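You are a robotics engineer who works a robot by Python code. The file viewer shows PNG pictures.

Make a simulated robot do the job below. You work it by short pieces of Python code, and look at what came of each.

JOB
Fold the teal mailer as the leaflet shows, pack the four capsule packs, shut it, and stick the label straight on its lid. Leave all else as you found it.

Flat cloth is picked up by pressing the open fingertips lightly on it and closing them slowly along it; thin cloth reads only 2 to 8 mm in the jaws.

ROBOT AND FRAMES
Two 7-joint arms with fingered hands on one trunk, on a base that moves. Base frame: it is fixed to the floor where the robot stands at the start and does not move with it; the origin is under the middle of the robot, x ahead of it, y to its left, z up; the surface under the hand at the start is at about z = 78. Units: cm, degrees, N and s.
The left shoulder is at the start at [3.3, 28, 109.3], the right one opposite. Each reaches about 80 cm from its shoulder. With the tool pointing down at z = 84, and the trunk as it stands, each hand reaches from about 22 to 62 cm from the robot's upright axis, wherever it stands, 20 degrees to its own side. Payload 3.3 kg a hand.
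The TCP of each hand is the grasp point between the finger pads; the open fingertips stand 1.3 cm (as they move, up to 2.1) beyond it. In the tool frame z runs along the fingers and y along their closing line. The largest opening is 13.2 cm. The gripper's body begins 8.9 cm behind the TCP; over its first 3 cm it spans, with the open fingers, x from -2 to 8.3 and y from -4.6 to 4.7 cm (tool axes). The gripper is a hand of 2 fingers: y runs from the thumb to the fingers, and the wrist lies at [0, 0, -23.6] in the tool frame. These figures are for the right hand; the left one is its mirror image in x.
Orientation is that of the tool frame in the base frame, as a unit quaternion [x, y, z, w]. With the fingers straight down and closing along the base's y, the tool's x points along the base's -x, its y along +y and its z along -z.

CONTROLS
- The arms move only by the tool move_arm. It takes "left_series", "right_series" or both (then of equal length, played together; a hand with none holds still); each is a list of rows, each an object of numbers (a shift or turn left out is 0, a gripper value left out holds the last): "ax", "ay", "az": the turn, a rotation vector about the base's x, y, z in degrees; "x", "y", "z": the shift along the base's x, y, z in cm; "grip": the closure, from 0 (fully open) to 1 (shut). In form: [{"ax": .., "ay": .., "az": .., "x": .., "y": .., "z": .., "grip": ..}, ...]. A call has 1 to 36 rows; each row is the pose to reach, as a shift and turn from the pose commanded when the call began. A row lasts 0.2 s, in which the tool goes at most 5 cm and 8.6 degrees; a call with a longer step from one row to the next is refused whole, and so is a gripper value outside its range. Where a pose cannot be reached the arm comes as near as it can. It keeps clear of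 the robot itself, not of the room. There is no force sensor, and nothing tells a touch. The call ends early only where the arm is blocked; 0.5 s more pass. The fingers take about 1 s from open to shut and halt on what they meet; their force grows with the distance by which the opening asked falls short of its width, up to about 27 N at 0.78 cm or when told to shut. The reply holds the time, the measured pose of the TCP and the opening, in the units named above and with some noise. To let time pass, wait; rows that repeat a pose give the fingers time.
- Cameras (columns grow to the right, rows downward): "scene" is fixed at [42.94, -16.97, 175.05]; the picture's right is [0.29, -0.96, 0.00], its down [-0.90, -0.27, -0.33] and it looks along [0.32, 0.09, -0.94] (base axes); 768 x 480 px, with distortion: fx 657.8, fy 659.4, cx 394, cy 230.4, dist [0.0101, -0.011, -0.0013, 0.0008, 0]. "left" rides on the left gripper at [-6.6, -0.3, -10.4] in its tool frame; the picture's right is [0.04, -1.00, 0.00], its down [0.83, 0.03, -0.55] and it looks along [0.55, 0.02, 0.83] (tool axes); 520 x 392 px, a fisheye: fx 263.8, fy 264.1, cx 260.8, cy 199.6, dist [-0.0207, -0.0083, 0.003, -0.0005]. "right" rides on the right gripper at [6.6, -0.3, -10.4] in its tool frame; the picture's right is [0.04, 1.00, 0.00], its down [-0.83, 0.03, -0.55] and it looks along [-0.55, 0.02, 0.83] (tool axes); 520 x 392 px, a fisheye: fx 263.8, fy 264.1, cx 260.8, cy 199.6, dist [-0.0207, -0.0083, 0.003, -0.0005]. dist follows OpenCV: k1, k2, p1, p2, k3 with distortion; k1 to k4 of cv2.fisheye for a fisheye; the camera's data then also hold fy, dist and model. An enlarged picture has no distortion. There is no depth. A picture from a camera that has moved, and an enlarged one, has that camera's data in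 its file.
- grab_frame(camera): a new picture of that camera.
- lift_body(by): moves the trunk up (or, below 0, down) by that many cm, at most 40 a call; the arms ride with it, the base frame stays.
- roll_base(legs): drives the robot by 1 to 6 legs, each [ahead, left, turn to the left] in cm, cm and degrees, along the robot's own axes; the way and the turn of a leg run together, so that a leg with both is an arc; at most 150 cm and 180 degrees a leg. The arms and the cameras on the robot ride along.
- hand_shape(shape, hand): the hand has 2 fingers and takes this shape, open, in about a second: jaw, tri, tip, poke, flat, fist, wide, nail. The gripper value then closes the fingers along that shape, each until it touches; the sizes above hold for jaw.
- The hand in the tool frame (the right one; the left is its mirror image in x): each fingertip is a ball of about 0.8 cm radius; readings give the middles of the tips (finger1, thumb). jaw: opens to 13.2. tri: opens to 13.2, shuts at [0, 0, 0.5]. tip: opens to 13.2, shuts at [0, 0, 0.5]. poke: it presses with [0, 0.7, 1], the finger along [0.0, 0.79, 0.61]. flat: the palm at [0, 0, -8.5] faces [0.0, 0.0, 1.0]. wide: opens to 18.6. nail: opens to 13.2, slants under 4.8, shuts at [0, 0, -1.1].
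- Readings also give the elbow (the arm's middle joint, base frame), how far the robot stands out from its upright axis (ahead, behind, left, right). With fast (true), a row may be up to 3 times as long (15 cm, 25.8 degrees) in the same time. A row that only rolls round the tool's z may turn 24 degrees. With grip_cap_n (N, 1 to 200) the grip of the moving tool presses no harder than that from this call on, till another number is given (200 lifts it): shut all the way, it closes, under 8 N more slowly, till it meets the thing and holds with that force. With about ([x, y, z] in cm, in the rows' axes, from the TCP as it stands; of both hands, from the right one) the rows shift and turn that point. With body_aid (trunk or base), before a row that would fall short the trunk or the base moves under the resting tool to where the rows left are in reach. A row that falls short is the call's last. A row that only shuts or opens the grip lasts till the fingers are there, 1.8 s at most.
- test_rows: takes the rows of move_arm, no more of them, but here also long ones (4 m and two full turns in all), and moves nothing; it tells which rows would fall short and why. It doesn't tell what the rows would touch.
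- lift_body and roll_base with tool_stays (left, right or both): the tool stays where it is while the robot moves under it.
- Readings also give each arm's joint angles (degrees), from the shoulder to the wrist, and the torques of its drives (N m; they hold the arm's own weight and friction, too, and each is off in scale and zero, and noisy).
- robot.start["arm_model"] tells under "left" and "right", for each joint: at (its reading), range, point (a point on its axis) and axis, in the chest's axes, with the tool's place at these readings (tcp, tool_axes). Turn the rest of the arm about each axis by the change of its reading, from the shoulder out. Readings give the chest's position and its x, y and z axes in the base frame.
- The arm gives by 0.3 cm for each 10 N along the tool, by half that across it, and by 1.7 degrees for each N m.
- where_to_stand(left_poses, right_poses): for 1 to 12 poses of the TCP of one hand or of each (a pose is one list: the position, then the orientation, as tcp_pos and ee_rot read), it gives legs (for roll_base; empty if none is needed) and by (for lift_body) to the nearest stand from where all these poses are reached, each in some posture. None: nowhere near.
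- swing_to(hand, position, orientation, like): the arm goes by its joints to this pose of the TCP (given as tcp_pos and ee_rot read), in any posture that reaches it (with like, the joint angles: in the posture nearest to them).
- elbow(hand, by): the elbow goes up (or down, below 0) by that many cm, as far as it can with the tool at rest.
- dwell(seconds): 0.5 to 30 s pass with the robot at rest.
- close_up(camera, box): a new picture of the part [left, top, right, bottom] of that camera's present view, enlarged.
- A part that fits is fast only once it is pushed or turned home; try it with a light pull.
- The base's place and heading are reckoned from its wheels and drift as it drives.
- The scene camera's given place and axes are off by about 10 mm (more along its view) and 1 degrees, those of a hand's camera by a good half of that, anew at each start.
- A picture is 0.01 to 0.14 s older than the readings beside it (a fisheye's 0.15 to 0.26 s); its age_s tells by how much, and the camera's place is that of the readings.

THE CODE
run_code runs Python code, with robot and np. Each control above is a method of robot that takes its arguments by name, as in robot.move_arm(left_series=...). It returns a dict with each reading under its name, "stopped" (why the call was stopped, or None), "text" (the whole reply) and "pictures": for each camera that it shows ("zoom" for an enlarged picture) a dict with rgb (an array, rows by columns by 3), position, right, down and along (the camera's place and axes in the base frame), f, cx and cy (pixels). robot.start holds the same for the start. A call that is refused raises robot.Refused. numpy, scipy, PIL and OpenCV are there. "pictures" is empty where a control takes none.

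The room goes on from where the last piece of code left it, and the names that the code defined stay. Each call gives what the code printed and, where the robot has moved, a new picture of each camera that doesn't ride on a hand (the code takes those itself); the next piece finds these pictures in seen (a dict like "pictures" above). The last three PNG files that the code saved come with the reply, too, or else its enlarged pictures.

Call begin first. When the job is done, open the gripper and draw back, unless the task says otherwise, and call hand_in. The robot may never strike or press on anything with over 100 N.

Request:
begin()

```text
The code runs in /workdir/runs/start0.
clock: 0.0
left_tcp_pos: [37.12, 23.87, 93.09]
left_ee_rot: [0.001, 1.0, 0.0, -0.001]
left_opening: 13.17
left_shape: jaw
left_fingertips: [[0.06, 7.39, 0.49], [-0.02, -7.52, 0.51]]
left_joint angles: [130.8, 31.8, -108.5, 111.2, -80.7, 29.6, -103.3]
left_joint torques: [14.05, -2.96, 4.69, -0.95, 0.01, -0.11, 0.07]
left_elbow: [24.49, 41.04, 124.28]
right_tcp_pos: [39.36, -11.13, 90.01]
right_ee_rot: [0.0, 1.0, -0.001, -0.001]
right_opening: 13.17
right_shape: jaw
right_fingertips: [[0.03, 7.43, 0.46], [-0.05, -7.43, 0.47]]
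right_joint angles: [123.7, 8.4, -107.6, 94.5, -74.9, 28.5, 85.3]
right_joint torques: [10.45, 1.78, 6.23, -2.81, -0.04, 0.09, 0.07]
right_elbow: [28.99, -29.36, 123.04]
trunk travel left (down, up): [-37.5, 38.6]
robot x, y, heading: [0.19, 0.18, 0.1]
stands out: [46.2, 28.0, 47.8, 35.4]
chest position: [1.77, 0.18, 109.36]
chest axes: [[0.9977, 0.0, -0.0676], [0.0, 1.0, -0.0007], [0.0676, 0.0007, 0.9977]]
at 0 s; pictures: scene
```

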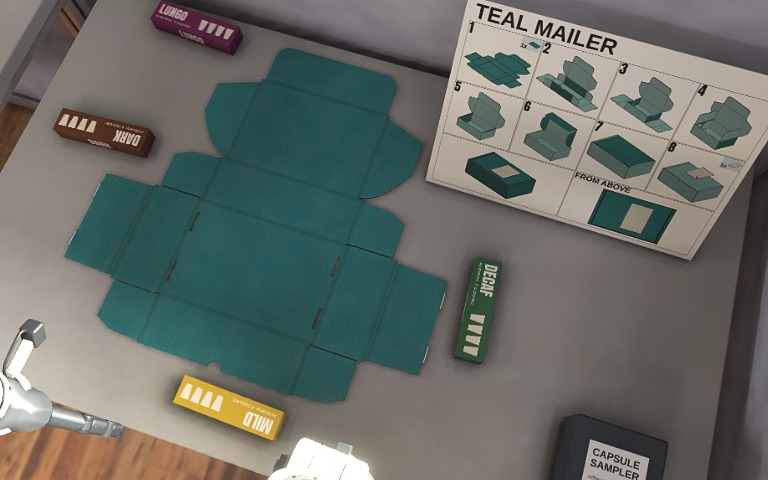

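```python
from PIL import Image
import cv2, time
def save(p,name):
    Image.fromarray(p['rgb'] if isinstance(p,dict) else p).save(name)
r=robot.close_up(camera='scene',box=[420,0,768,270])
print(r['text'])
save(r['pictures']['zoom'],'a.png')
print({k:v for k,v in r['pictures']['zoom'].items() if k!='rgb'}, r['pictures']['zoom']['rgb'].shape)
r=robot.grab_frame(camera='left'); save(r['pictures']['left'],'b.png')
r=robot.grab_frame(camera='right'); save(r['pictures']['right'],'c.png')
print({k:v for k,v in r['pictures']['right'].items() if k!='rgb'})
print(robot.start.keys()); print(robot.start['arm_model'])
```

```text
1.78 times; it has an f, cx and cy of its own
{'position': array([ 42.94, -16.97, 175.05]), 'right': array([ 0.2866, -0.9581,  0.    ]), 'down': array([-0.9042, -0.2705, -0.3304]), 'along': array([ 0.3166,  0.0947, -0.9438]), 'f': 1173.8, 'cx': 53.7, 'cy': 409.1, 'age_s': 0.031} (480, 768, 3)
{'position': array([ 32.68, -11.48, 100.36]), 'right': array([-4.130e-02,  9.992e-01, -8.000e-04]), 'down': array([0.8338, 0.0348, 0.5511]), 'along': array([ 0.5506,  0.0221, -0.8345]), 'f': 263.8, 'cx': 260.8, 'cy': 199.6, 'fy': 264.1, 'dist': array([-0.0207, -0.0083,  0.003 , -0.0005]), 'model': 'fisheye', 'age_s': 0.188}
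dict_keys(['stopped', 'text', 'clock', 'left_tcp_pos', 'left_ee_rot', 'left_opening', 'left_shape', 'left_fingertips', 'left_joint angles', 'left_joint torques', 'left_elbow', 'right_tcp_pos', 'right_ee_rot', 'right_opening', 'right_shape', 'right_fingertips', 'right_joint angles', 'right_joint torques', 'right_elbow', 'trunk travel left (down, up)', 'robot x, y, heading', 'stands out', 'chest position', 'chest axes', 'pictures', 'arm_model'])
{'left': {'at': [130.81, 31.81, -108.51, 111.16, -80.74, 29.63, -103.34], 'range': [[-66.0, 170.0], [-23.0, 147.0], [-147.0, 147.0], [2.0, 144.0], [-84.0, 84.0], [-115.0, 115.0], [-172.0, 172.0]], 'point': [[1.54, 21.34, 0.09], [1.54, 27.95, 0.09], [7.14, 32.55, 4.97], [21.86, 41.0, 16.61], [30.38, 22.92, 15.81], [34.21, 23.74, 9.91], [34.59, 23.75, 4.42]], 'axis': [[0.0, -1.0, -0.0007], [-0.6567, -0.0006, 0.7541], [-0.6408, -0.5267, -0.5585], [0.4966, 0.2704, -0.8248], [-0.809, -0.2003, -0.5527], [-0.2306, 0.9729, -0.015], [-0.07, -0.0012, 0.9975]], 'slides': [False, False, False, False, False, False, False], 'tcp': [35.86, 23.77, -13.67], 'tool_axes': [[-0.9975, -0.0005, -0.07], [-0.0006, 1.0, 0.0011], [0.07, 0.0012, -0.9975]]}, 'right': {'at': [123.74, 8.39, -107.57, 94.52, -74.86, 28.5, 85.33], 'range': [[-66.0, 170.0], [-23.0, 147.0], [-147.0, 147.0], [2.0, 144.0], [-84.0, 84.0], [-115.0, 115.0], [-172.0, 172.0]], 'point': [[1.55, -21.49, 0.06], [1.55, -28.1, 0.05], [8.71, -29.38, 4.88], [26.24, -29.69, 15.66], [32.95, -11.04, 12.93], [36.74, -11.32, 6.96], [37.13, -11.32, 1.47]], 'axis': [[0.0, -1.0, -0.0007], [0.5588, 0.0006, -0.8293], [0.8204, -0.1463, 0.5527], [-0.4962, 0.2981, 0.8155], [0.8403, -0.0716, 0.5374], [0.0814, 0.9967, 0.0056], [0.0702, -0.0001, -0.9975]], 'slides': [False, False, False, False, False, False, False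], 'tcp': [38.4, -11.32, -16.62], 'tool_axes': [[-0.9975, 0.0002, -0.0702], [0.0002, 1.0, -0.0001], [0.0702, -0.0001, -0.9975]]}}
at 0 s; pictures: a.png, b.png, c.png
```

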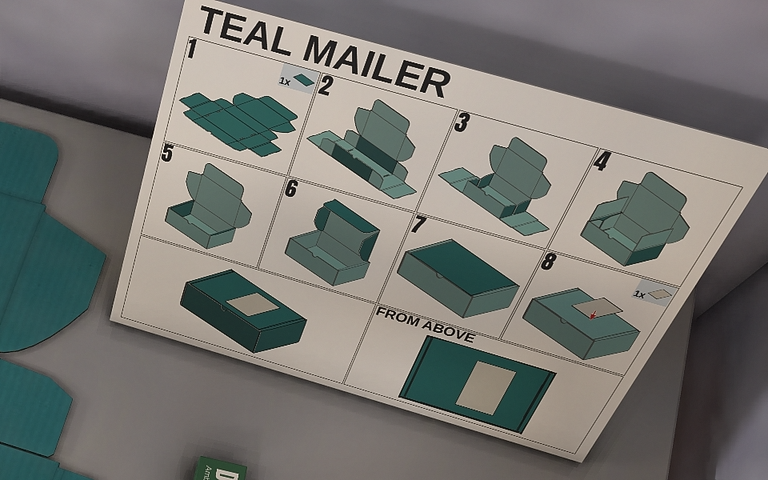

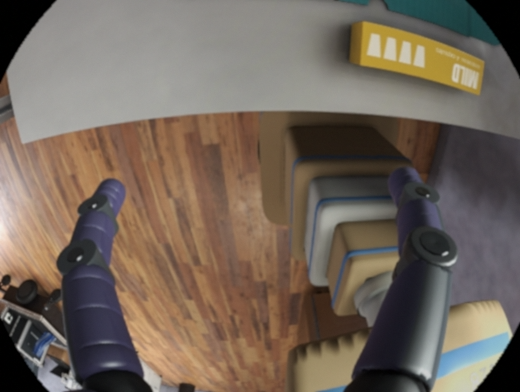

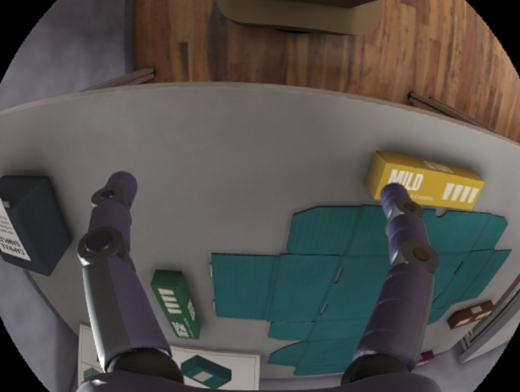

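```python
def zoom(cam,box,name=None):
    r=robot.close_up(camera=cam,box=box); p=r['pictures']['zoom']
    if name: save(p,name)
    return p
zoom('scene',[455,20,615,120],'a.png')
zoom('scene',[595,55,765,161],'b.png')
zoom('scene',[440,80,600,180],'c.png')
```

```text
at 0 s; pictures: a.png, b.png, c.png
```

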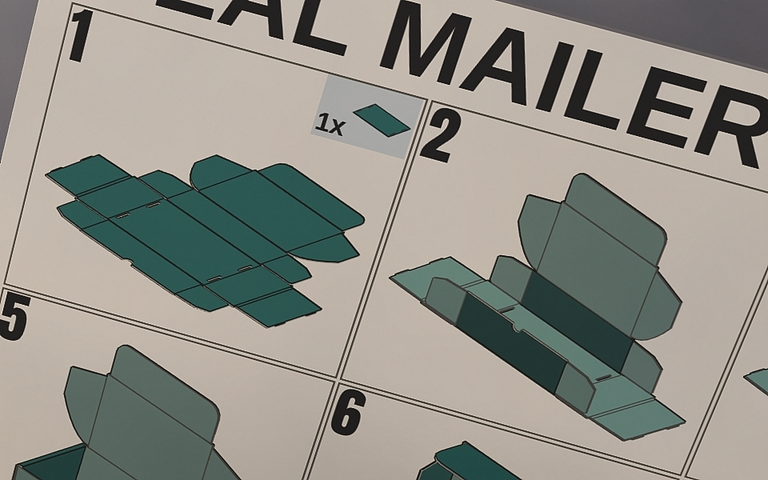

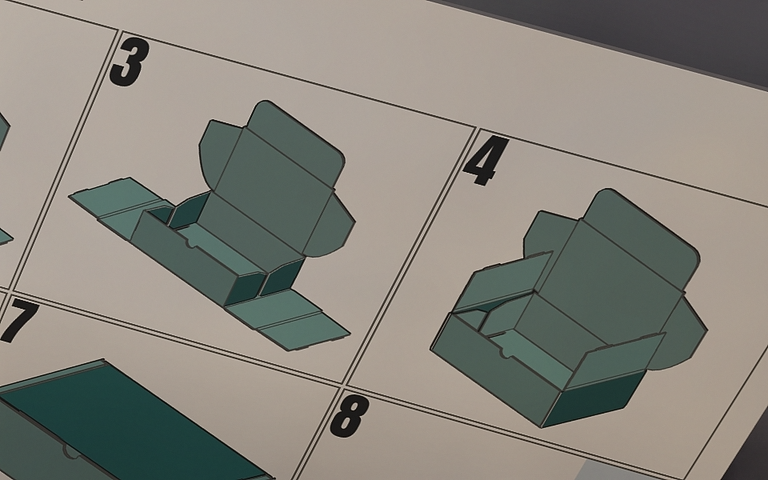

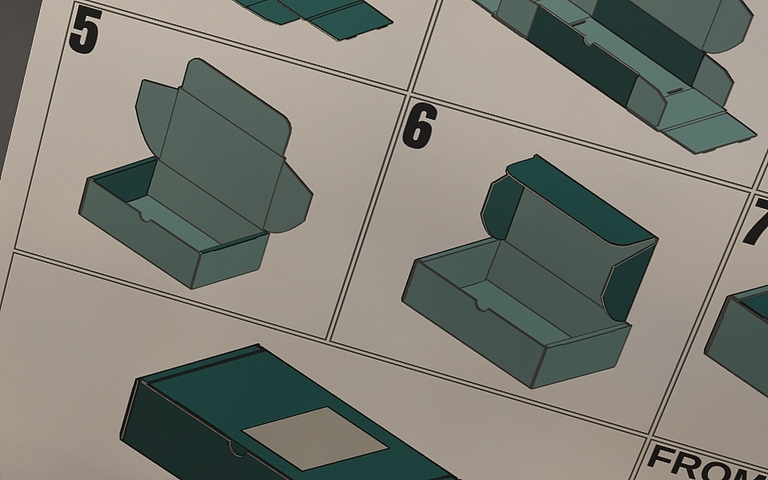

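```python
zoom('scene',[570,120,750,260],'a.png')
zoom('scene',[430,130,590,230],'b.png')
zoom('scene',[530,380,690,480],'c.png')
```

```text
at 0 s; pictures: a.png, b.png, c.png
```

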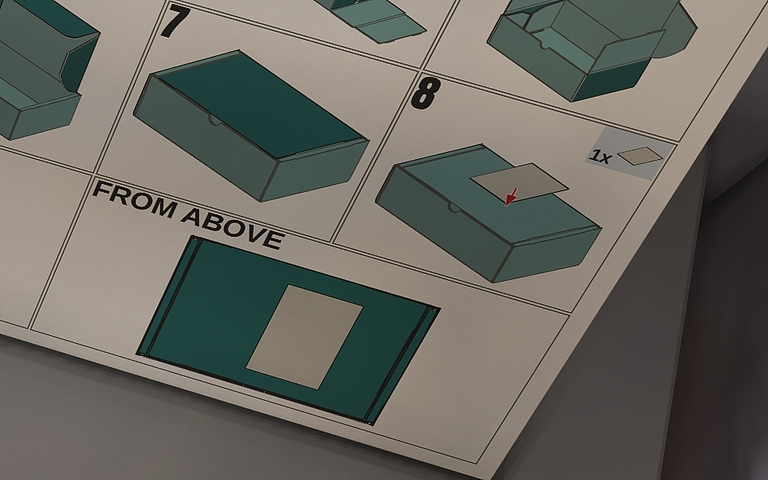

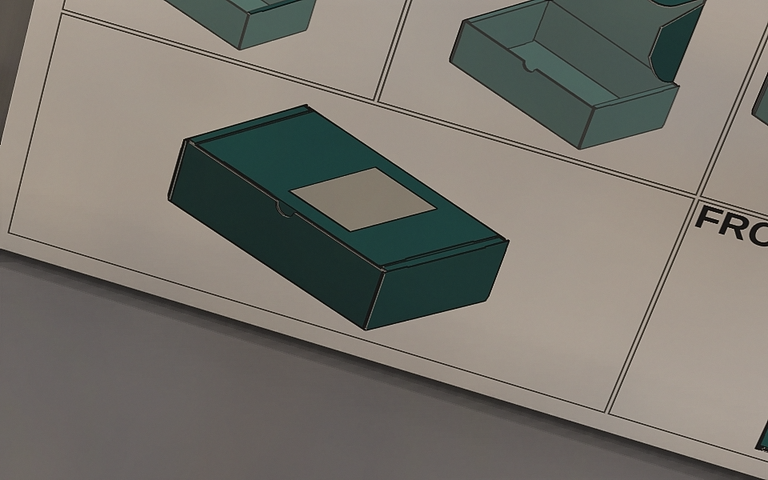

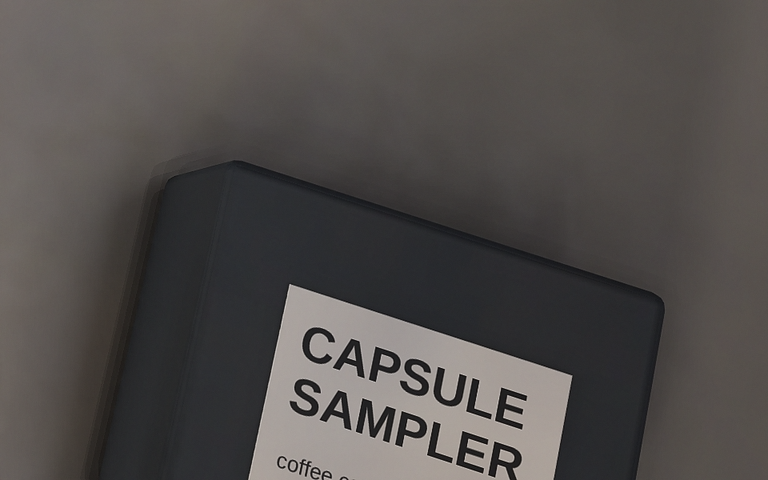

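```python
from scipy.spatial.transform import Rotation as Rot
from scipy.optimize import least_squares
np.set_printoptions(precision=2,suppress=True,linewidth=160)
def camR(p):
    R=np.stack([p['right'],p['down'],p['along']],1).astype(float)
    u,s,vt=np.linalg.svd(R); return u@vt
def proj(p,X):
    X=np.asarray(X,float); sh=X.shape[:-1]; X=X.reshape(-1,3)
    Y=(X-p['position'])@camR(p)
    fx=p['f']; fy=p.get('fy',fx); d=p.get('dist',None)
    if p.get('model')=='fisheye':
        r=np.hypot(Y[:,0],Y[:,1])+1e-12; th=np.arctan2(r,Y[:,2])
        td=th*(1+d[0]*th**2+d[1]*th**4+d[2]*th**6+d[3]*th**8)
        x=Y[:,0]/r*td; y=Y[:,1]/r*td
    else:
        x=Y[:,0]/Y[:,2]; y=Y[:,1]/Y[:,2]
        if d is not None:
            r2=x*x+y*y; k=1+d[0]*r2+d[1]*r2**2+d[4]*r2**3
            x,y=x*k+2*d[2]*x*y+d[3]*(r2+2*x*x), y*k+d[2]*(r2+2*y*y)+2*d[3]*x*y
    return np.stack([fx*x+p['cx'],fy*y+p['cy']],1).reshape(sh+(2,))
def ray(p,uv):
    uv=np.asarray(uv,float).reshape(-1,2)
    fx=p['f']; fy=p.get('fy',fx); d=p.get('dist',None)
    x=(uv[:,0]-p['cx'])/fx; y=(uv[:,1]-p['cy'])/fy
    if p.get('model')=='fisheye':
        td=np.hypot(x,y)+1e-12; th=td.copy()
        for _ in range(20): th=td/(1+d[0]*th**2+d[1]*th**4+d[2]*th**6+d[3]*th**8)
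        v=np.stack([x/td*np.sin(th),y/td*np.sin(th),np.cos(th)],1)
    else:
        if d is not None:
            q=cv2.undistortPoints(np.stack([x,y],1).reshape(-1,1,2),np.eye(3),np.array(d)).reshape(-1,2); x,y=q[:,0],q[:,1]
        v=np.stack([x,y,np.ones_like(x)],1); v/=np.linalg.norm(v,axis=1,keepdims=True)
    return v@camR(p).T
def onz(p,uv,z):
    v=ray(p,uv); t=(z-p['position'][2])/v[:,2]
    return (p['position']+v*t[:,None]).squeeze()
def ortho(p,z,xr,yr,s=10,grid=5):
    xs=np.arange(xr[1],xr[0],-1/s); ys=np.arange(yr[1],yr[0],-1/s)
    X,Y=np.meshgrid(xs,ys,indexing='ij')
    uv=proj(p,np.stack([X,Y,np.full_like(X,z)],-1)).astype(np.float32)
    im=cv2.remap(p['rgb'],uv[...,0],uv[...,1],cv2.INTER_CUBIC)
    if grid:
        ov=im.copy()
        for x in np.arange(np.ceil(xr[0]/grid)*grid,xr[1],grid):
            r_=int(round((xr[1]-x)*s)); cv2.line(ov,(0,r_),(im.shape[1],r_),(255,255,0),1); cv2.putText(im,'%g'%x,(2,r_-2),0,0.4,(255,255,0),1)
        for y in np.arange(np.ceil(yr[0]/grid)*grid,yr[1],grid):
            c_=int(round((yr[1]-y)*s)); cv2.line(ov,(c_,0),(c_,im.shape[0]),(255,255,0),1); cv2.putText(im,'%g'%y,(c_+2,12),0,0.4,(255,255,0),1)
        im=cv2.addWeighted(im,0.8,ov,0.2,0)
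    return im
S0=robot.start['pictures']['scene']
print({k:v for k,v in S0.items() if k!='rgb'})
save(ortho(S0,78,(30,110),(-65,55),s=10),'a.png')
Z0=zoom('scene',[50,30,460,420],'b.png')
```

```text
{'position': array([ 42.94, -16.97, 175.05]), 'right': array([ 0.29, -0.96,  0.  ]), 'down': array([-0.9 , -0.27, -0.33]), 'along': array([ 0.32,  0.09, -0.94]), 'f': 657.8, 'cx': 394.0, 'cy': 230.4, 'fy': 659.4, 'dist': array([ 0.01, -0.01, -0.  ,  0.  ,  0.  ]), 'model': 'radial', 'age_s': 0.031}
at 0 s; pictures: a.png, b.png
```

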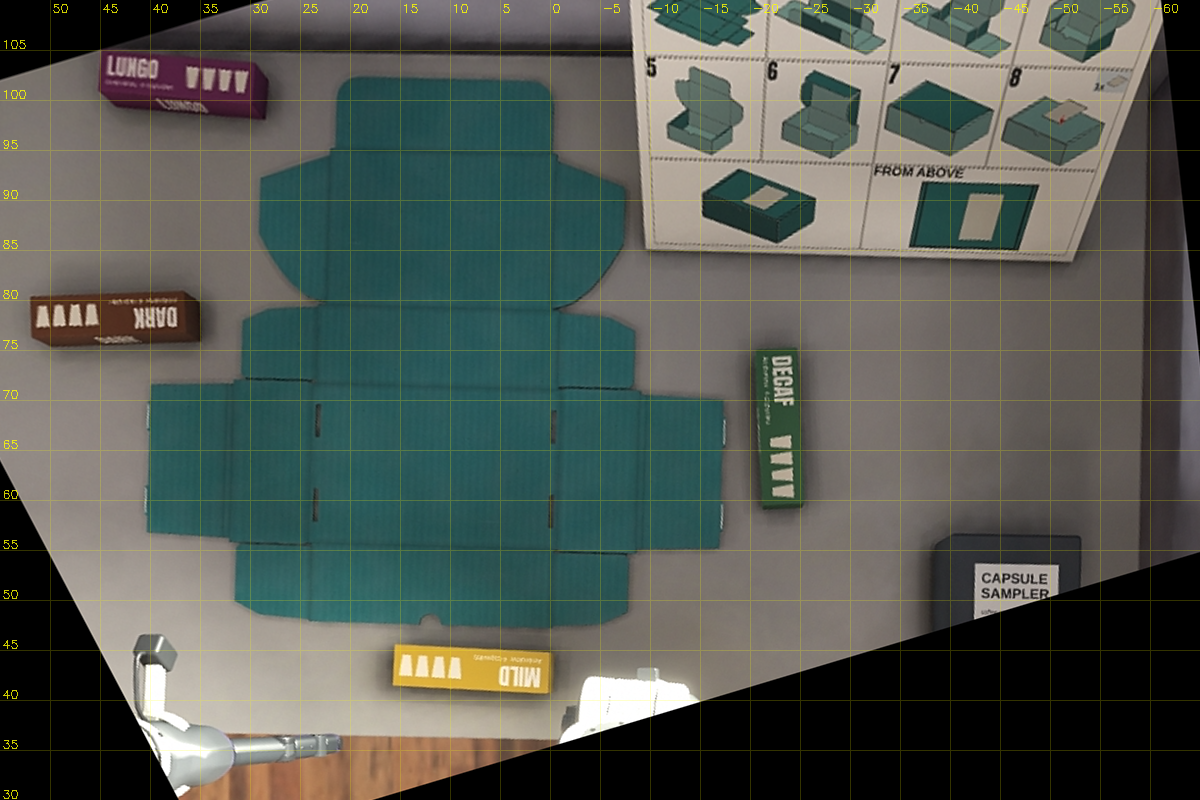

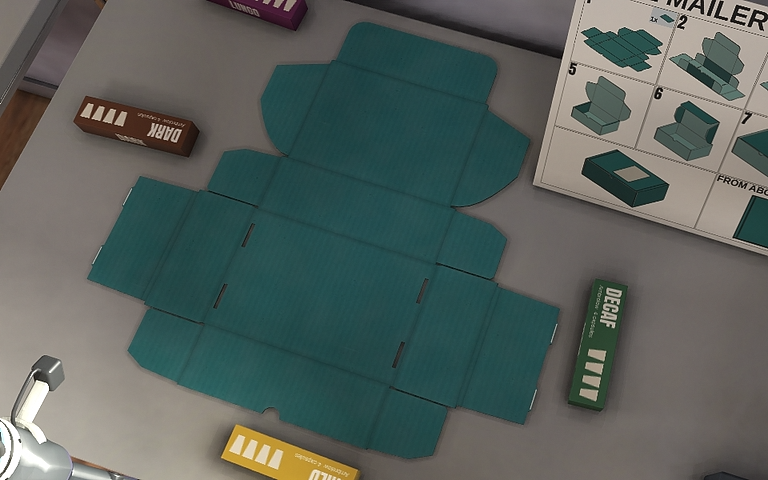

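```python
def hires_ortho(z,xr,yr,s=20,grid=5,tile=150,cam='scene',P=None):
    P=P or robot.grab_frame(camera=cam)['pictures'][cam]
    xs=np.arange(xr[1],xr[0],-1/s); ys=np.arange(yr[1],yr[0],-1/s)
    X,Y=np.meshgrid(xs,ys,indexing='ij'); W=np.stack([X,Y,np.full_like(X,z)],-1)
    uv=proj(P,W); H_,W_=P['rgb'].shape[:2]
    out=cv2.remap(P['rgb'],uv[...,0].astype(np.float32),uv[...,1].astype(np.float32),cv2.INTER_CUBIC)
    tw,th=int(tile*1.6),tile
    u0,u1=max(0,uv[...,0].min()),min(W_,uv[...,0].max()); v0,v1=max(0,uv[...,1].min()),min(H_,uv[...,1].max())
    for u in np.arange(u0,u1,tw-12):
        for v in np.arange(v0,v1,th-12):
            l=int(min(u,W_-tw)); t=int(min(v,H_-th))
            m=(uv[...,0]>=l)&(uv[...,0]<l+tw)&(uv[...,1]>=t)&(uv[...,1]<t+th)
            if m.sum()<50: continue
            p=robot.close_up(camera=cam,box=[l,t,l+tw,t+th])['pictures']['zoom']
            q=proj(p,W).astype(np.float32); h,w=p['rgb'].shape[:2]
            m=(q[...,0]>=3)&(q[...,0]<w-3)&(q[...,1]>=3)&(q[...,1]<h-3)
            im=cv2.remap(p['rgb'],q[...,0],q[...,1],cv2.INTER_LINEAR); out[m]=im[m]
    im=out
    if grid:
        ov=im.copy()
        for x in np.arange(np.ceil(xr[0]/grid)*grid,xr[1],grid):
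            r_=int(round((xr[1]-x)*s)); cv2.line(ov,(0,r_),(im.shape[1],r_),(255,255,0),1); cv2.putText(im,'%g'%x,(2,r_-2),0,0.45,(255,255,0),1)
        for y in np.arange(np.ceil(yr[0]/grid)*grid,yr[1],grid):
            c_=int(round((yr[1]-y)*s)); cv2.line(ov,(c_,0),(c_,im.shape[0]),(255,255,0),1); cv2.putText(im,'%g'%y,(c_+2,12),0,0.45,(255,255,0),1)
        im=cv2.addWeighted(im,0.85,ov,0.15,0)
    return im
im=hires_ortho(78.2,(45,105),(-20,44),s=20)
def bright(im,g=0.7): return (255*(im/255.)**g).astype(np.uint8)
save(bright(im),'a.png')
zoom('scene',[290,230,460,400],'b.png')
zoom('scene',[55,150,225,320],'c.png')
```

```text
at 0 s; pictures: a.png, b.png, c.png
```

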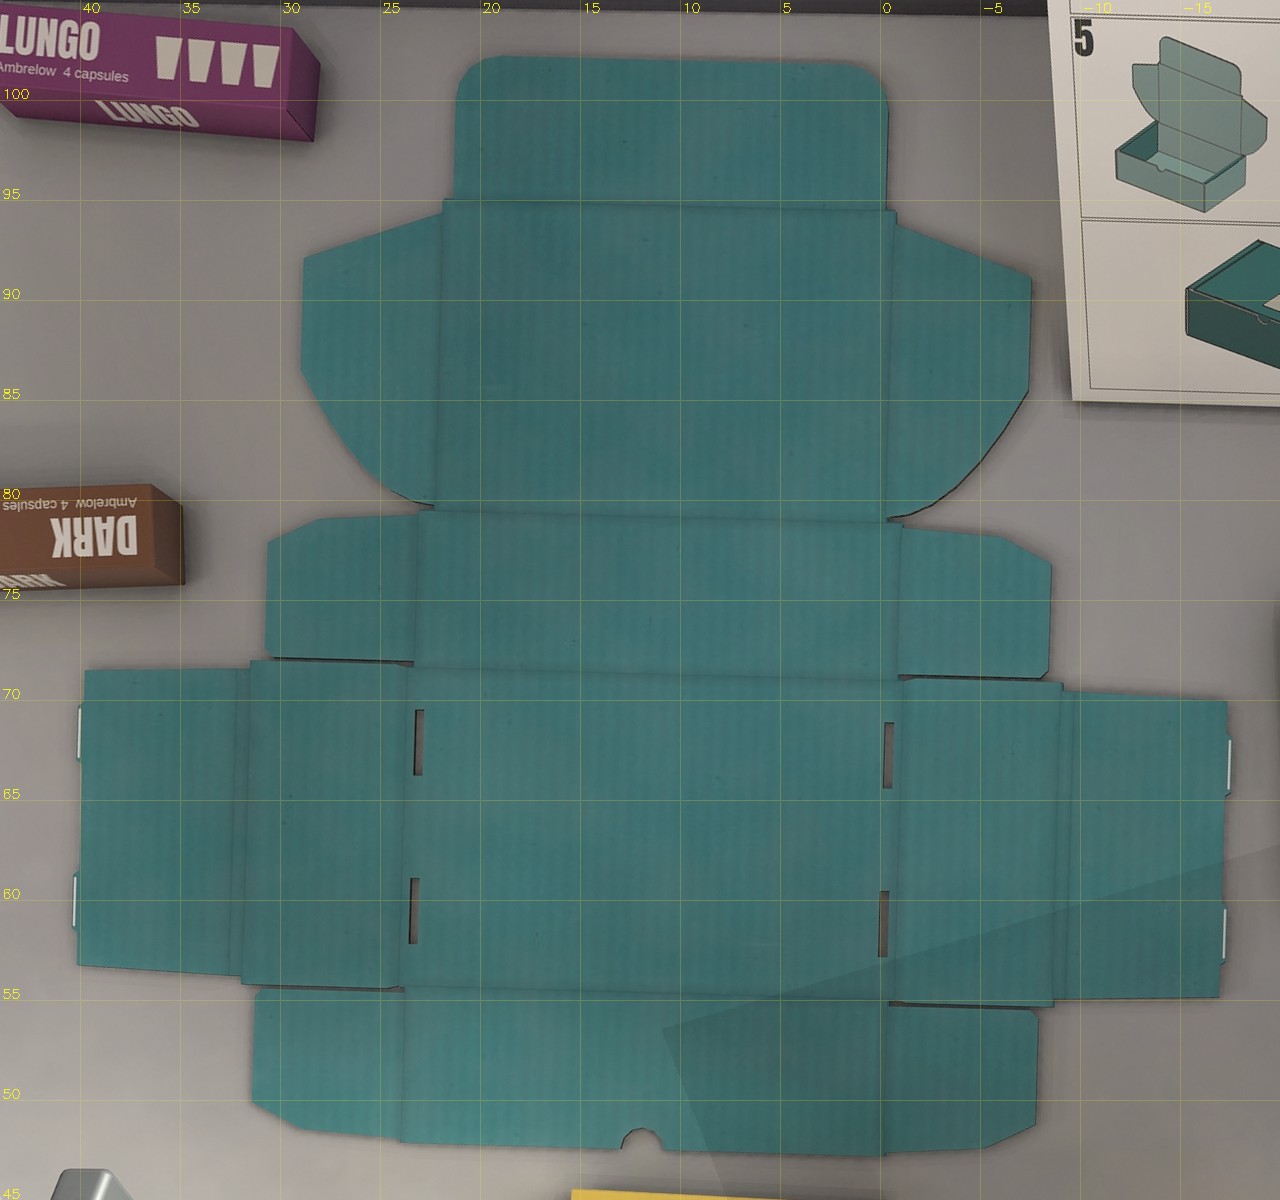

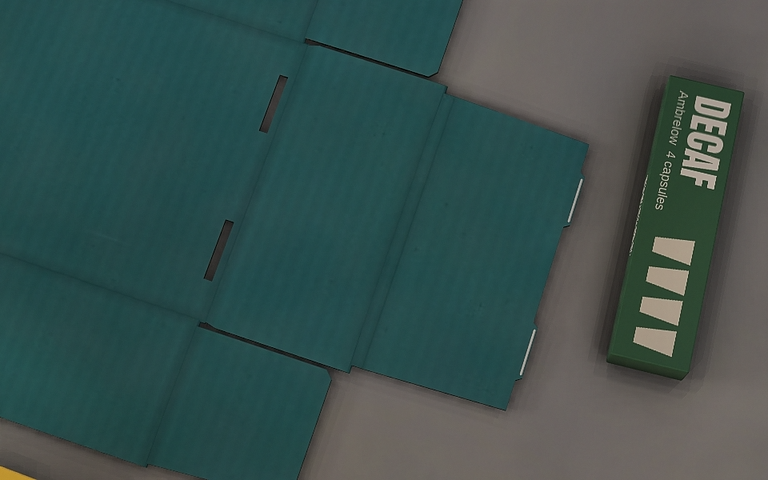

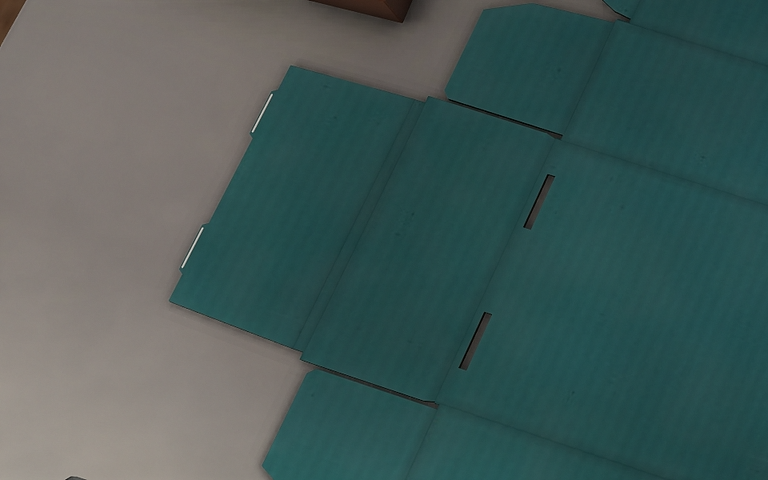

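```python
LAST=dict(robot.start)
CMD={}
def meas(h,r=None):
    r=r or LAST
    return np.array(r[h+'_tcp_pos'],float), Rot.from_quat(r[h+'_ee_rot'])
def sync(h=None):
    for k in ([h] if h else ['left','right']): CMD[k]=meas(k)
sync()
def upd(r):
    global LAST
    LAST=dict(LAST); LAST.update({k:v for k,v in r.items()})
    return r
def st(hs=('left','right')):
    for h in hs:
        p,R=meas(h); cp,cR=CMD[h]
        print(h,'p',p,'err',p-cp,'rerr',np.degrees((R*cR.inv()).as_rotvec()),'z',R.as_matrix()[:,2],'y',R.as_matrix()[:,1],'open',LAST[h+'_opening'],'q',LAST[h+'_joint angles'])
def frame(z,y):
    z=np.array(z,float); z/=np.linalg.norm(z); y=np.array(y,float); y=y-z*(y@z); y/=np.linalg.norm(y)
    return Rot.from_matrix(np.stack([np.cross(y,z),y,z],1))
DOWN=frame([0,0,-1],[0,1,0])
def interp(p0,R0,wps,step,astep):
    out=[]
    for w in wps:
        p1=p0 if w[0] is None else np.array(w[0],float); R1=R0 if len(w)<2 or w[1] is None else w[1]
        rv=(R1*R0.inv()).as_rotvec()
        n=max(1,int(np.ceil(max(np.linalg.norm(p1-p0)/step,np.degrees(np.linalg.norm(rv))/astep)-1e-6)))
        for i in range(1,n+1): out.append((p0+(p1-p0)*i/n,Rot.from_rotvec(rv*i/n)*R0,w[2] if len(w)>2 else None))
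        p0,R0=p1,R1
    return out
def torows(h,seq):
    p0,R0=CMD[h]; rows=[]
    for p,R,g in seq:
        d=p-p0; a=np.degrees((R*R0.inv()).as_rotvec())
        row=dict(x=float(d[0]),y=float(d[1]),z=float(d[2]),ax=float(a[0]),ay=float(a[1]),az=float(a[2]))
        if g is not None: row['grip']=float(g)
        rows.append(row)
    return rows
def play(seqs,quiet=True,**kw):
    n=max(len(s) for s in seqs.values())
    seqs={h:s+[s[-1]]*(n-len(s)) for h,s in seqs.items()}
    i=0
    while i<n:
        j=min(n,i+36)
        for h,s in seqs.items():
            for k in range(i,j):
                if (s[k][1]*CMD[h][1].inv()).magnitude()>2.6: j=min(j,k); break
        r=upd(robot.move_arm(**{h+'_series':torows(h,s[i:j]) for h,s in seqs.items()},**kw))
        for h,s in seqs.items(): CMD[h]=(s[j-1][0].copy(),s[j-1][1])
        bad=r['stopped'] is not None
        for h in seqs:
            if np.linalg.norm(meas(h)[0]-CMD[h][0])>1.0: bad=True
        if bad or not quiet:
            print('STOP:',r['stopped']); print('\n'.join(l for l in r['text'].split('\n') if not l.startswith(('left_','right_','chest','trunk','robot x','stands','clock'))))
        if bad:
            for h in seqs: print(h,'wanted',CMD[h][0],'got',meas(h)[0]); sync(h)
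            raise RuntimeError('move fell short')
        i=j
    return r
def go(h,*wps,step=4.0,astep=8.0,**kw):
    return play({h:interp(*CMD[h],wps,step,astep)},**kw)
def go2(lw,rw,step=4.0,astep=8.0,**kw):
    return play({'left':interp(*CMD['left'],lw,step,astep),'right':interp(*CMD['right'],rw,step,astep)},**kw)
def test(h,*wps,step=8,astep=20):
    s=interp(*CMD[h],wps,step,astep)
    r=robot.test_rows(**{h+'_series':torows(h,s[:36])}); return r['text']
def grip(h,g,**kw):
    return play({h:[(CMD[h][0],CMD[h][1],g)]},**kw)
def pic(cam,name=None):
    p=robot.grab_frame(camera=cam)['pictures'][cam]
    if name: save(p,name)
    return p
print(test('right',([40,-35,102],DOWN)))
print(test('left',([37,24,102],frame([0,0,-1],[1,0,0])),([37,24,102],frame([0,0,-1],[0,-1,0]))))
print(test('left',([37,24,102],frame([0,0,-1],[-1,0,0])),([37,24,102],frame([0,0,-1],[0,-1,0]))))
print(robot.where_to_stand(left_poses=[[100,36,81]+list(frame([0.7,0,-0.7],[1,0,1]).as_quat())])['text'])
print(robot.where_to_stand(left_poses=[[100,36,81]+list(frame([0,0,-1],[1,0,0]).as_quat())])['text'])
```

```text
every row is in reach
right fingertips at the last pose, as now bent (base frame): [[39.9, -27.7, 101.5], [39.9, -42.5, 101.5]]
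left hand would fall short: row 5, 6, 7, 8, 9, 10 (row 5: joint 3, 7 at its end (1 is at the shoulder); short by 1.6 cm and 16.0 degrees; another posture of the arm reaches the last pose; with body_aid the robot looks for a place from which the rows are in reach)
left fingertips at the last pose, as now bent (base frame): [[36.8, 16.6, 101.5], [36.8, 31.5, 101.5]]
left hand would fall short: row 10 (row 10: joint 3, 7 at its end (1 is at the shoulder); short by 0.1 cm and 108.0 degrees; another posture of the arm reaches the last pose; with body_aid the robot looks for a place from which the rows are in reach)
left fingertips at the last pose, as now bent (base frame): [[36.8, 16.6, 101.5], [36.8, 31.5, 101.5]]
legs: [[22.5, 15.0, 0.0], [0.0, 0.0, -30.0]]
by: 0.0
legs: [[22.5, 22.5, 0.0], [0.0, 0.0, -60.0]]
by: -10.0
at 0 s; pictures: scene
```

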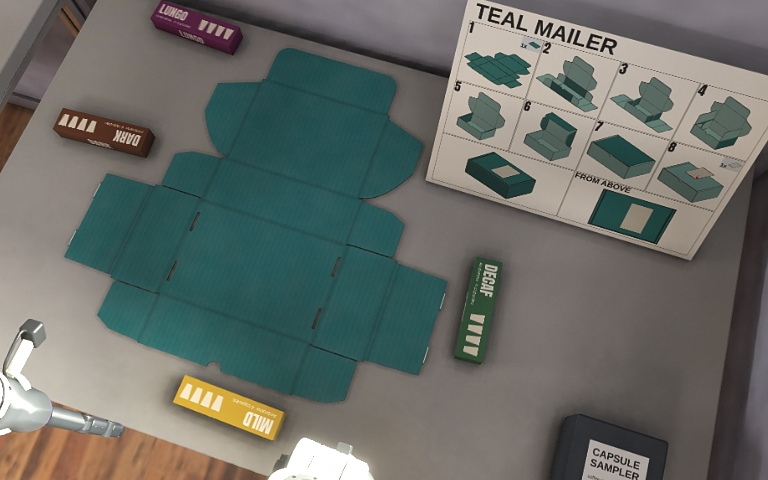

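```python
AM=robot.start['arm_model']
def rod(a,t):
    K=np.array([[0,-a[2],a[1]],[a[2],0,-a[0]],[-a[1],a[0],0]]); return np.eye(3)+np.sin(t)*K+(1-np.cos(t))*K@K
_M={}
for h in AM:
    m=AM[h]; ax=np.array(m['axis']); ax/=np.linalg.norm(ax,axis=1,keepdims=True)
    T=np.array(m['tool_axes']).T; u,s,vt=np.linalg.svd(T)
    _M[h]=(np.array(m['at']),ax,np.array(m['point']),np.array(m['tcp']),u@vt,np.array(m['range']))
def chest(r=None):
    r=r or LAST; C=np.array(r['chest axes']).T; u,s,vt=np.linalg.svd(C); return np.array(r['chest position']),u@vt
def fk(h,q,ch=None):
    at,ax,pt,tcp,T,_=_M[h]; cp,C=ch or chest()
    R=C.copy(); t=cp.copy(); P=[];A=[]
    for i in range(7):
        P.append(R@pt[i]+t); A.append(R@ax[i])
        Ri=rod(ax[i],np.radians(q[i]-at[i])); t=t+R@(pt[i]-Ri@pt[i]); R=R@Ri
    return R@tcp+t,R@T,np.array(P),np.array(A)
def jac(h,q,ch=None):
    p,R,P,A=fk(h,q,ch); return p,R,np.vstack([np.cross(A,p-P).T,A.T])
def ik1(h,p,R,q0,ch=None,it=60,marg=2):
    rg=_M[h][5]; lo,hi=rg[:,0]+marg,rg[:,1]-marg; q=np.clip(np.array(q0,float),lo,hi); Rm=R.as_matrix(); W=np.array([1,1,1,20,20,20.])
    for k in range(it):
        p_,R_,J=jac(h,q,ch); e=np.r_[p-p_,Rot.from_matrix(Rm@R_.T).as_rotvec()]*W
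        if np.linalg.norm(e)<0.02: break
        J=J*W[:,None]; act=np.ones(7)
        for _ in range(3):
            Ja=J*act; dq=np.degrees(Ja.T@np.linalg.solve(Ja@Ja.T+1.0*np.eye(6),e))
            b=((q<=lo)&(dq<0))|((q>=hi)&(dq>0))
            if not b.any(): break
            act[b]=0
        dq*=min(1,20/(np.abs(dq).max()+1e-9)); q=np.clip(q+dq,lo,hi)
    return q,np.linalg.norm(e)
def ikall(h,p,R,ch=None,n=20,seed=0):
    rng=np.random.default_rng(seed); rg=_M[h][5]; out=[]
    for k in range(n):
        q0=LAST[h+'_joint angles'] if k==0 else rng.uniform(rg[:,0],rg[:,1])
        q,e=ik1(h,np.array(p,float),R,q0,ch)
        if e<0.1: out.append((np.minimum(q-rg[:,0],rg[:,1]-q).min(),q))
    out.sort(key=lambda a:-a[0]); return out
for h in ['left','right']:
    p,R,P,A=fk(h,LAST[h+'_joint angles']); print(h,p,LAST[h+'_tcp_pos']); print(P)
for m,q in ikall('left',[37,24,100],frame([0,0,-1],[0,-1,0]))[:8]: print(m,q,fk('left',q)[2][3])
go('right',([40,-11,102],DOWN),([40,-40,102],DOWN))
st()
R1=pic('right','a.png')
```

```text
left [36.62 23.92 93.27] [37.12, 23.87, 93.09]
[[  3.31  21.52 109.33]
 [  3.31  28.13 109.33]
 [  9.23  32.73 113.81]
 [ 24.71  41.19 124.42]
 [ 33.14  23.1  123.05]
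 [ 36.56  23.91 116.91]
 [ 36.57  23.91 111.4 ]]
right [ 38.96 -11.19  90.16] [39.36, -11.13, 90.01]
[[  3.32 -21.31 109.33]
 [  3.32 -27.92 109.32]
 [ 10.79 -29.2  113.66]
 [ 29.02 -29.51 123.21]
 [ 35.54 -10.86 120.01]
 [ 38.91 -11.16 113.8 ]
 [ 38.93 -11.16 108.29]]
10.428019687126351 [ 156.01   20.53 -136.57  106.62  -56.85   49.43   76.51] [ 18.1   36.51 133.14]
2.0 [ 142.91   27.25 -114.44  102.72  -82.     41.87   68.85] [ 21.86  39.17 129.08]
left p [37.   23.75 92.89] err [-0.12 -0.12 -0.2 ] rerr [0.   0.11 0.  ] z [-0.  0. -1.] y [ 0.  1. -0.] open 13.17 q [130.7, 31.8, -108.6, 111.0, -80.7, 29.6, -103.4]
right p [ 39.99 -39.96 101.99] err [-0.01  0.04 -0.01] rerr [-0.11  0.11  0.  ] z [-0. -0. -1.] y [-0.  1. -0.] open 13.17 q [154.5, 31.7, -147.5, 85.5, -80.7, 48.8, 31.7]
at 4 s; pictures: scene, a.png
```

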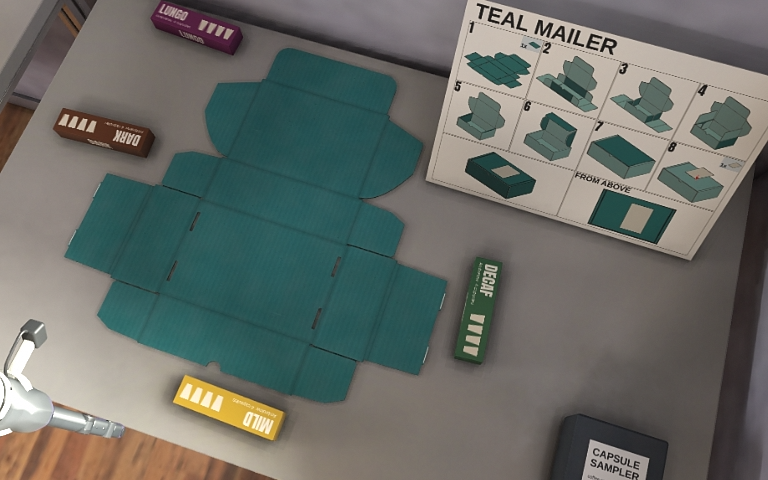

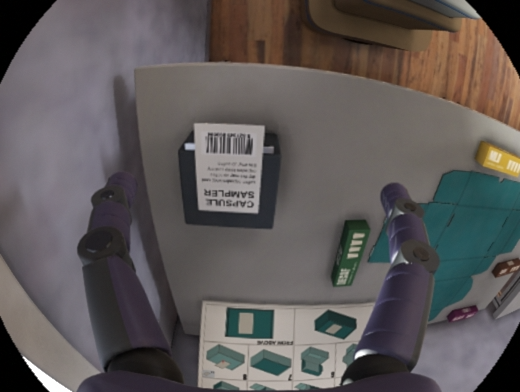

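```python
ZL=zoom('right',[160,105,310,245],'a.png')
r=upd(robot.hand_shape(shape='nail',hand='right')); print(r['text'])
for g in [0.5,0.64,0.7,0.8,0.9,1.0]:
    grip('right',g); print(g,LAST['right_opening'],LAST['right_fingertips'])
    if g==0.7: zoom('right',[170,90,370,290],'b.png')
zoom('right',[170,90,370,290],'c.png')
```

```text
clock: 4.5
left_tcp_pos: [37.01, 23.75, 92.89]
left_ee_rot: [0.001, 1.0, 0.0, -0.002]
left_opening: 13.17
left_shape: jaw
left_fingertips: [[0.06, 7.39, 0.49], [-0.02, -7.52, 0.51]]
left_joint angles: [130.7, 31.8, -108.6, 111.0, -80.7, 29.6, -103.4]
left_joint torques: [13.9, -2.89, 4.86, -1.18, -0.02, -0.02, -0.03]
left_elbow: [25.19, 41.41, 124.21]
right_tcp_pos: [40.02, -39.95, 101.97]
right_ee_rot: [0.0, 1.0, -0.001, -0.001]
right_opening: 13.17
right_shape: nail
right_fingertips: [[0.03, 7.43, 0.46], [-0.05, -7.43, 0.47]]
right_joint angles: [154.4, 31.7, -147.5, 85.5, -80.7, 48.8, 31.7]
right_joint torques: [8.83, -4.11, 4.85, -4.3, 0.0, 0.11, 0.06]
right_elbow: [18.26, -42.15, 130.47]
trunk travel left (down, up): [-37.5, 38.6]
robot x, y, heading: [0.19, 0.18, 0.1]
stands out: [46.2, 28.0, 47.6, 49.5]
chest position: [1.74, -0.13, 109.24]
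chest axes: [[0.9977, 0.0, -0.0671], [0.0, 1.0, 0.0005], [0.0671, -0.0005, 0.9977]]
0.5 6.59 [[-0.05, 3.98, 0.09], [-0.04, -4.12, 0.11]]
0.64 4.84 [[-0.05, 3.15, -1.12], [-0.02, -3.23, -1.08]]
0.7 3.49 [[0.06, 2.53, -1.13], [-0.03, -2.81, -1.03]]
0.8 2.64 [[0.08, 2.1, -1.13], [-0.07, -2.17, -1.11]]
0.9 1.24 [[-0.06, 1.4, -1.09], [0.0, -1.53, -1.16]]
1.0 0.0 [[-0.01, 0.47, -1.19], [-0.1, -0.56, -1.15]]
at 12 s; pictures: scene, a.png, b.png, c.png
```

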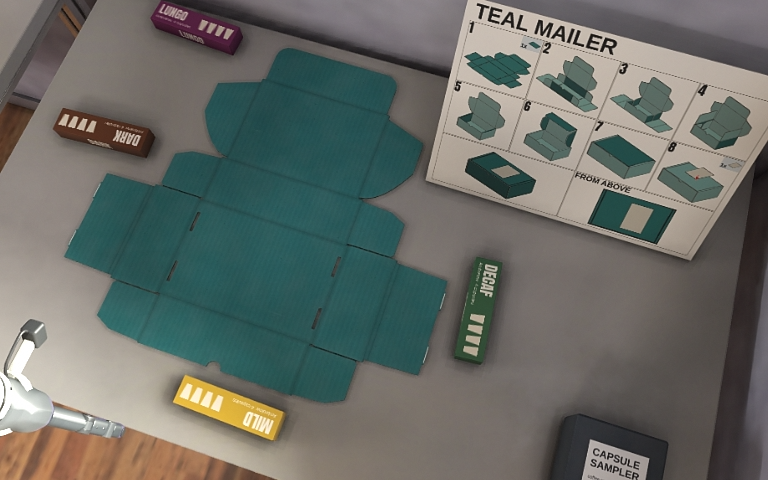

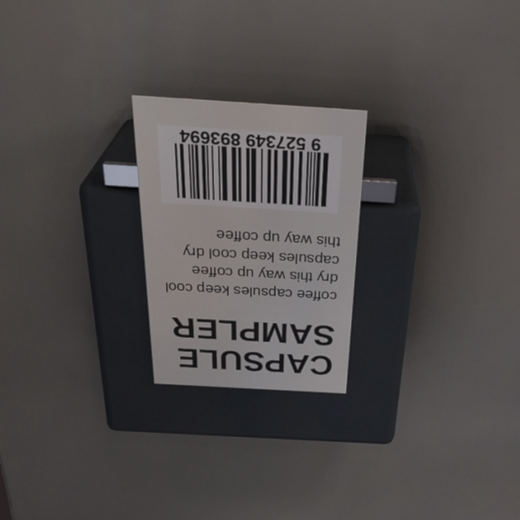

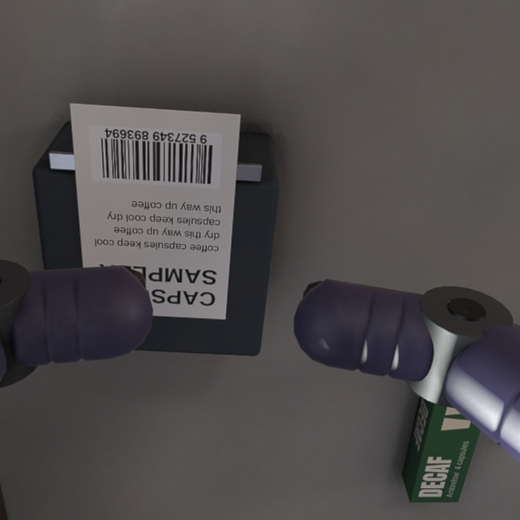

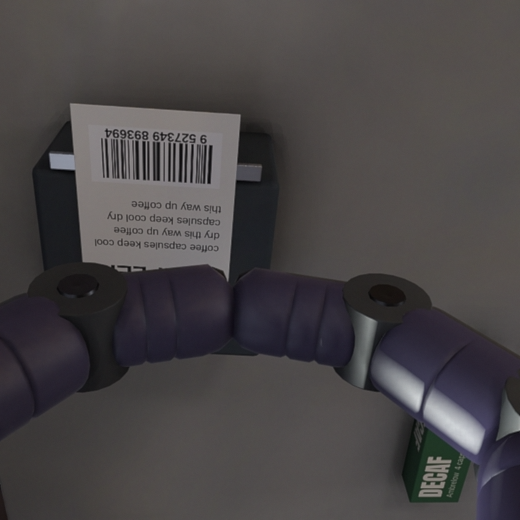

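```python
FW=frame([1,0,0],[0,1,0])
print(test('right',([62,-20,112],FW)))
go('right',([62,-20,112],FW)); st()
def zoomat(cam,X,half,name=None,P=None):
    P=P or pic(cam); u,v=proj(P,X); H_,W_=P['rgb'].shape[:2]
    hw=half*(1.6 if cam=='scene' else 1); 
    l=int(np.clip(u-hw,0,W_-2*hw)); t=int(np.clip(v-half,0,H_-2*half))
    return zoom(cam,[l,t,int(l+2*hw),int(t+2*half)],name)
def toolview(p,h,yr=(-9,9),zr=(-12,3),s=40,x=0):
    P,R=meas(h); ys=np.arange(yr[0],yr[1],1/s); zs=np.arange(zr[1],zr[0],-1/s)
    Z,Y=np.meshgrid(zs,ys,indexing='ij'); W=R.apply(np.stack([np.full_like(Y,x),Y,Z],-1).reshape(-1,3))+P
    uv=proj(p,W).reshape(Y.shape+(2,)).astype(np.float32)
    im=cv2.remap(p['rgb'],uv[...,0],uv[...,1],cv2.INTER_CUBIC); ov=im.copy()
    for z in range(int(zr[0]),int(zr[1])+1): cv2.line(ov,(0,int((zr[1]-z)*s)),(im.shape[1],int((zr[1]-z)*s)),(255,255,0),1); cv2.putText(im,str(z),(2,int((zr[1]-z)*s)),0,0.4,(255,255,0))
    for y in range(int(yr[0]),int(yr[1])+1): cv2.line(ov,(int((y-yr[0])*s),0),(int((y-yr[0])*s),im.shape[0]),(255,255,0),1); cv2.putText(im,str(y),(int((y-yr[0])*s),12),0,0.4,(255,255,0))
    im=cv2.addWeighted(im,0.85,ov,0.15,0)
    for t in LAST[h+'_fingertips']: cv2.circle(im,(int((t[1]-yr[0])*s),int((zr[1]-t[2])*s)),int(0.8*s),(255,0,0),1)
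    return im
grip('right',0.68)
p=zoomat('scene',[58,-20,112],100); save(toolview(p,'right'),'a.png')
p=zoomat('scene',[61,-20,112],42,'b.png')
```

```text
every row is in reach
right fingertips at the last pose, as now bent (base frame): [[60.7, -19.6, 112.0], [60.7, -20.7, 112.0]]
left p [36.98 23.79 92.9 ] err [-0.14 -0.08 -0.19] rerr [0. 0. 0.] z [-0.  0. -1.] y [ 0.  1. -0.] open 13.17 q [130.7, 31.8, -108.5, 111.2, -80.7, 29.6, -103.3]
right p [ 61.91 -20.27 111.93] err [-0.09 -0.27 -0.07] rerr [0.24 0.   0.24] z [1. 0. 0.] y [-0.  1.  0.] open 0.0 q [131.2, 26.8, -122.7, 112.0, -44.8, -63.3, 72.4]
at 16 s; pictures: scene, a.png, b.png
```

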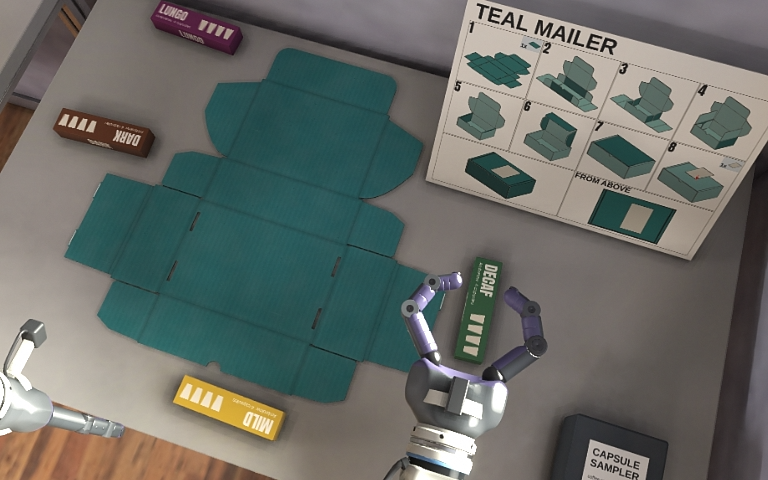

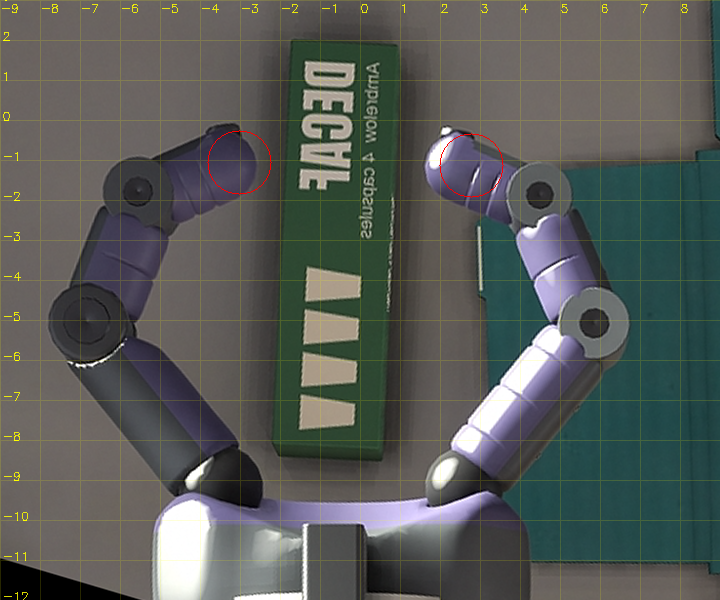

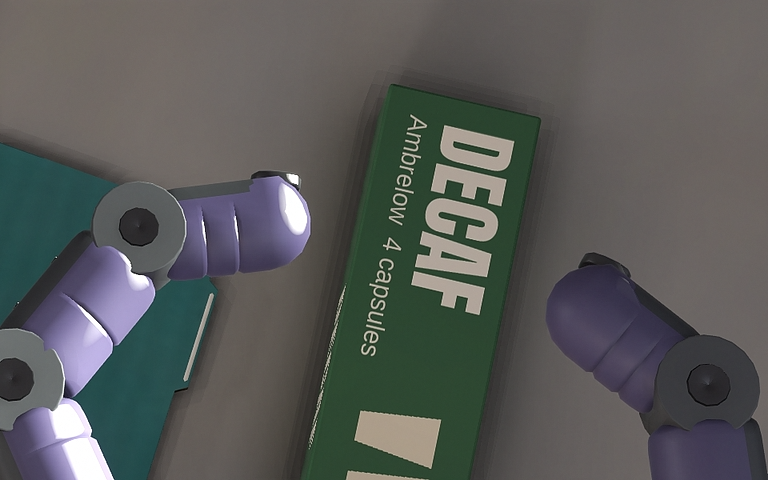

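```python
def shape(h,s): return upd(robot.hand_shape(shape=s,hand=h))
ims=[]
def snap(lbl):
    p=zoomat('scene',[58,-20,112],100); im=toolview(p,'right',s=25,zr=(-13,3)); cv2.putText(im,lbl,(120,390),0,0.7,(255,255,255),2); ims.append(im); print(lbl,LAST['right_opening'],LAST['right_fingertips'])
grip('right',1); snap('nail 1')
shape('right','jaw'); snap('jaw 0')
for g in [0.4,0.7,0.85,1.0]:
    grip('right',g); snap('jaw %g'%g)
shape('right','poke'); snap('poke')
shape('right','flat'); snap('flat')
shape('right','fist'); snap('fist')
shape('right','tip'); grip('right',0.7); snap('tip .7'); grip('right',1); snap('tip 1')
shape('right','wide'); snap('wide 0')
save(np.vstack([np.hstack(ims[0:3]),np.hstack(ims[3:6])]),'a.png')
save(np.vstack([np.hstack(ims[6:9]),np.hstack(ims[9:12])]),'b.png')
shape('right','jaw');
```

```text
nail 1 0.02 [[0.04, 0.35, -1.09], [0.02, -0.79, -1.13]]
jaw 0 12.6 [[-0.07, 6.79, 0.65], [-0.01, -7.11, 0.54]]
jaw 0.4 7.46 [[0.0, 4.46, 0.56], [0.02, -4.61, 0.36]]
jaw 0.7 3.93 [[-0.02, 2.66, 0.51], [0.01, -2.72, 0.41]]
jaw 0.85 1.94 [[-0.01, 1.59, 0.53], [0.0, -1.83, 0.39]]
jaw 1 0.02 [[0.06, 0.43, 0.48], [0.03, -0.75, 0.51]]
poke 0.02 [[0.0, 0.85, -3.11], [0.02, 0.18, 0.52]]
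flat 0.02 [[0.0, 3.1, 1.62], [-0.05, 2.24, 0.2]]
fist 0.02 [[0.07, 0.04, 0.81], [0.03, -0.68, 0.18]]
tip .7 3.87 [[0.02, 2.83, 0.43], [0.05, -2.86, 0.45]]
tip 1 0.01 [[0.02, 0.48, 0.5], [-0.02, -0.54, 0.41]]
wide 0 14.61 [[0.02, 9.48, -0.7], [-0.02, -9.33, -0.79]]
at 36 s; pictures: scene, a.png, b.png
```

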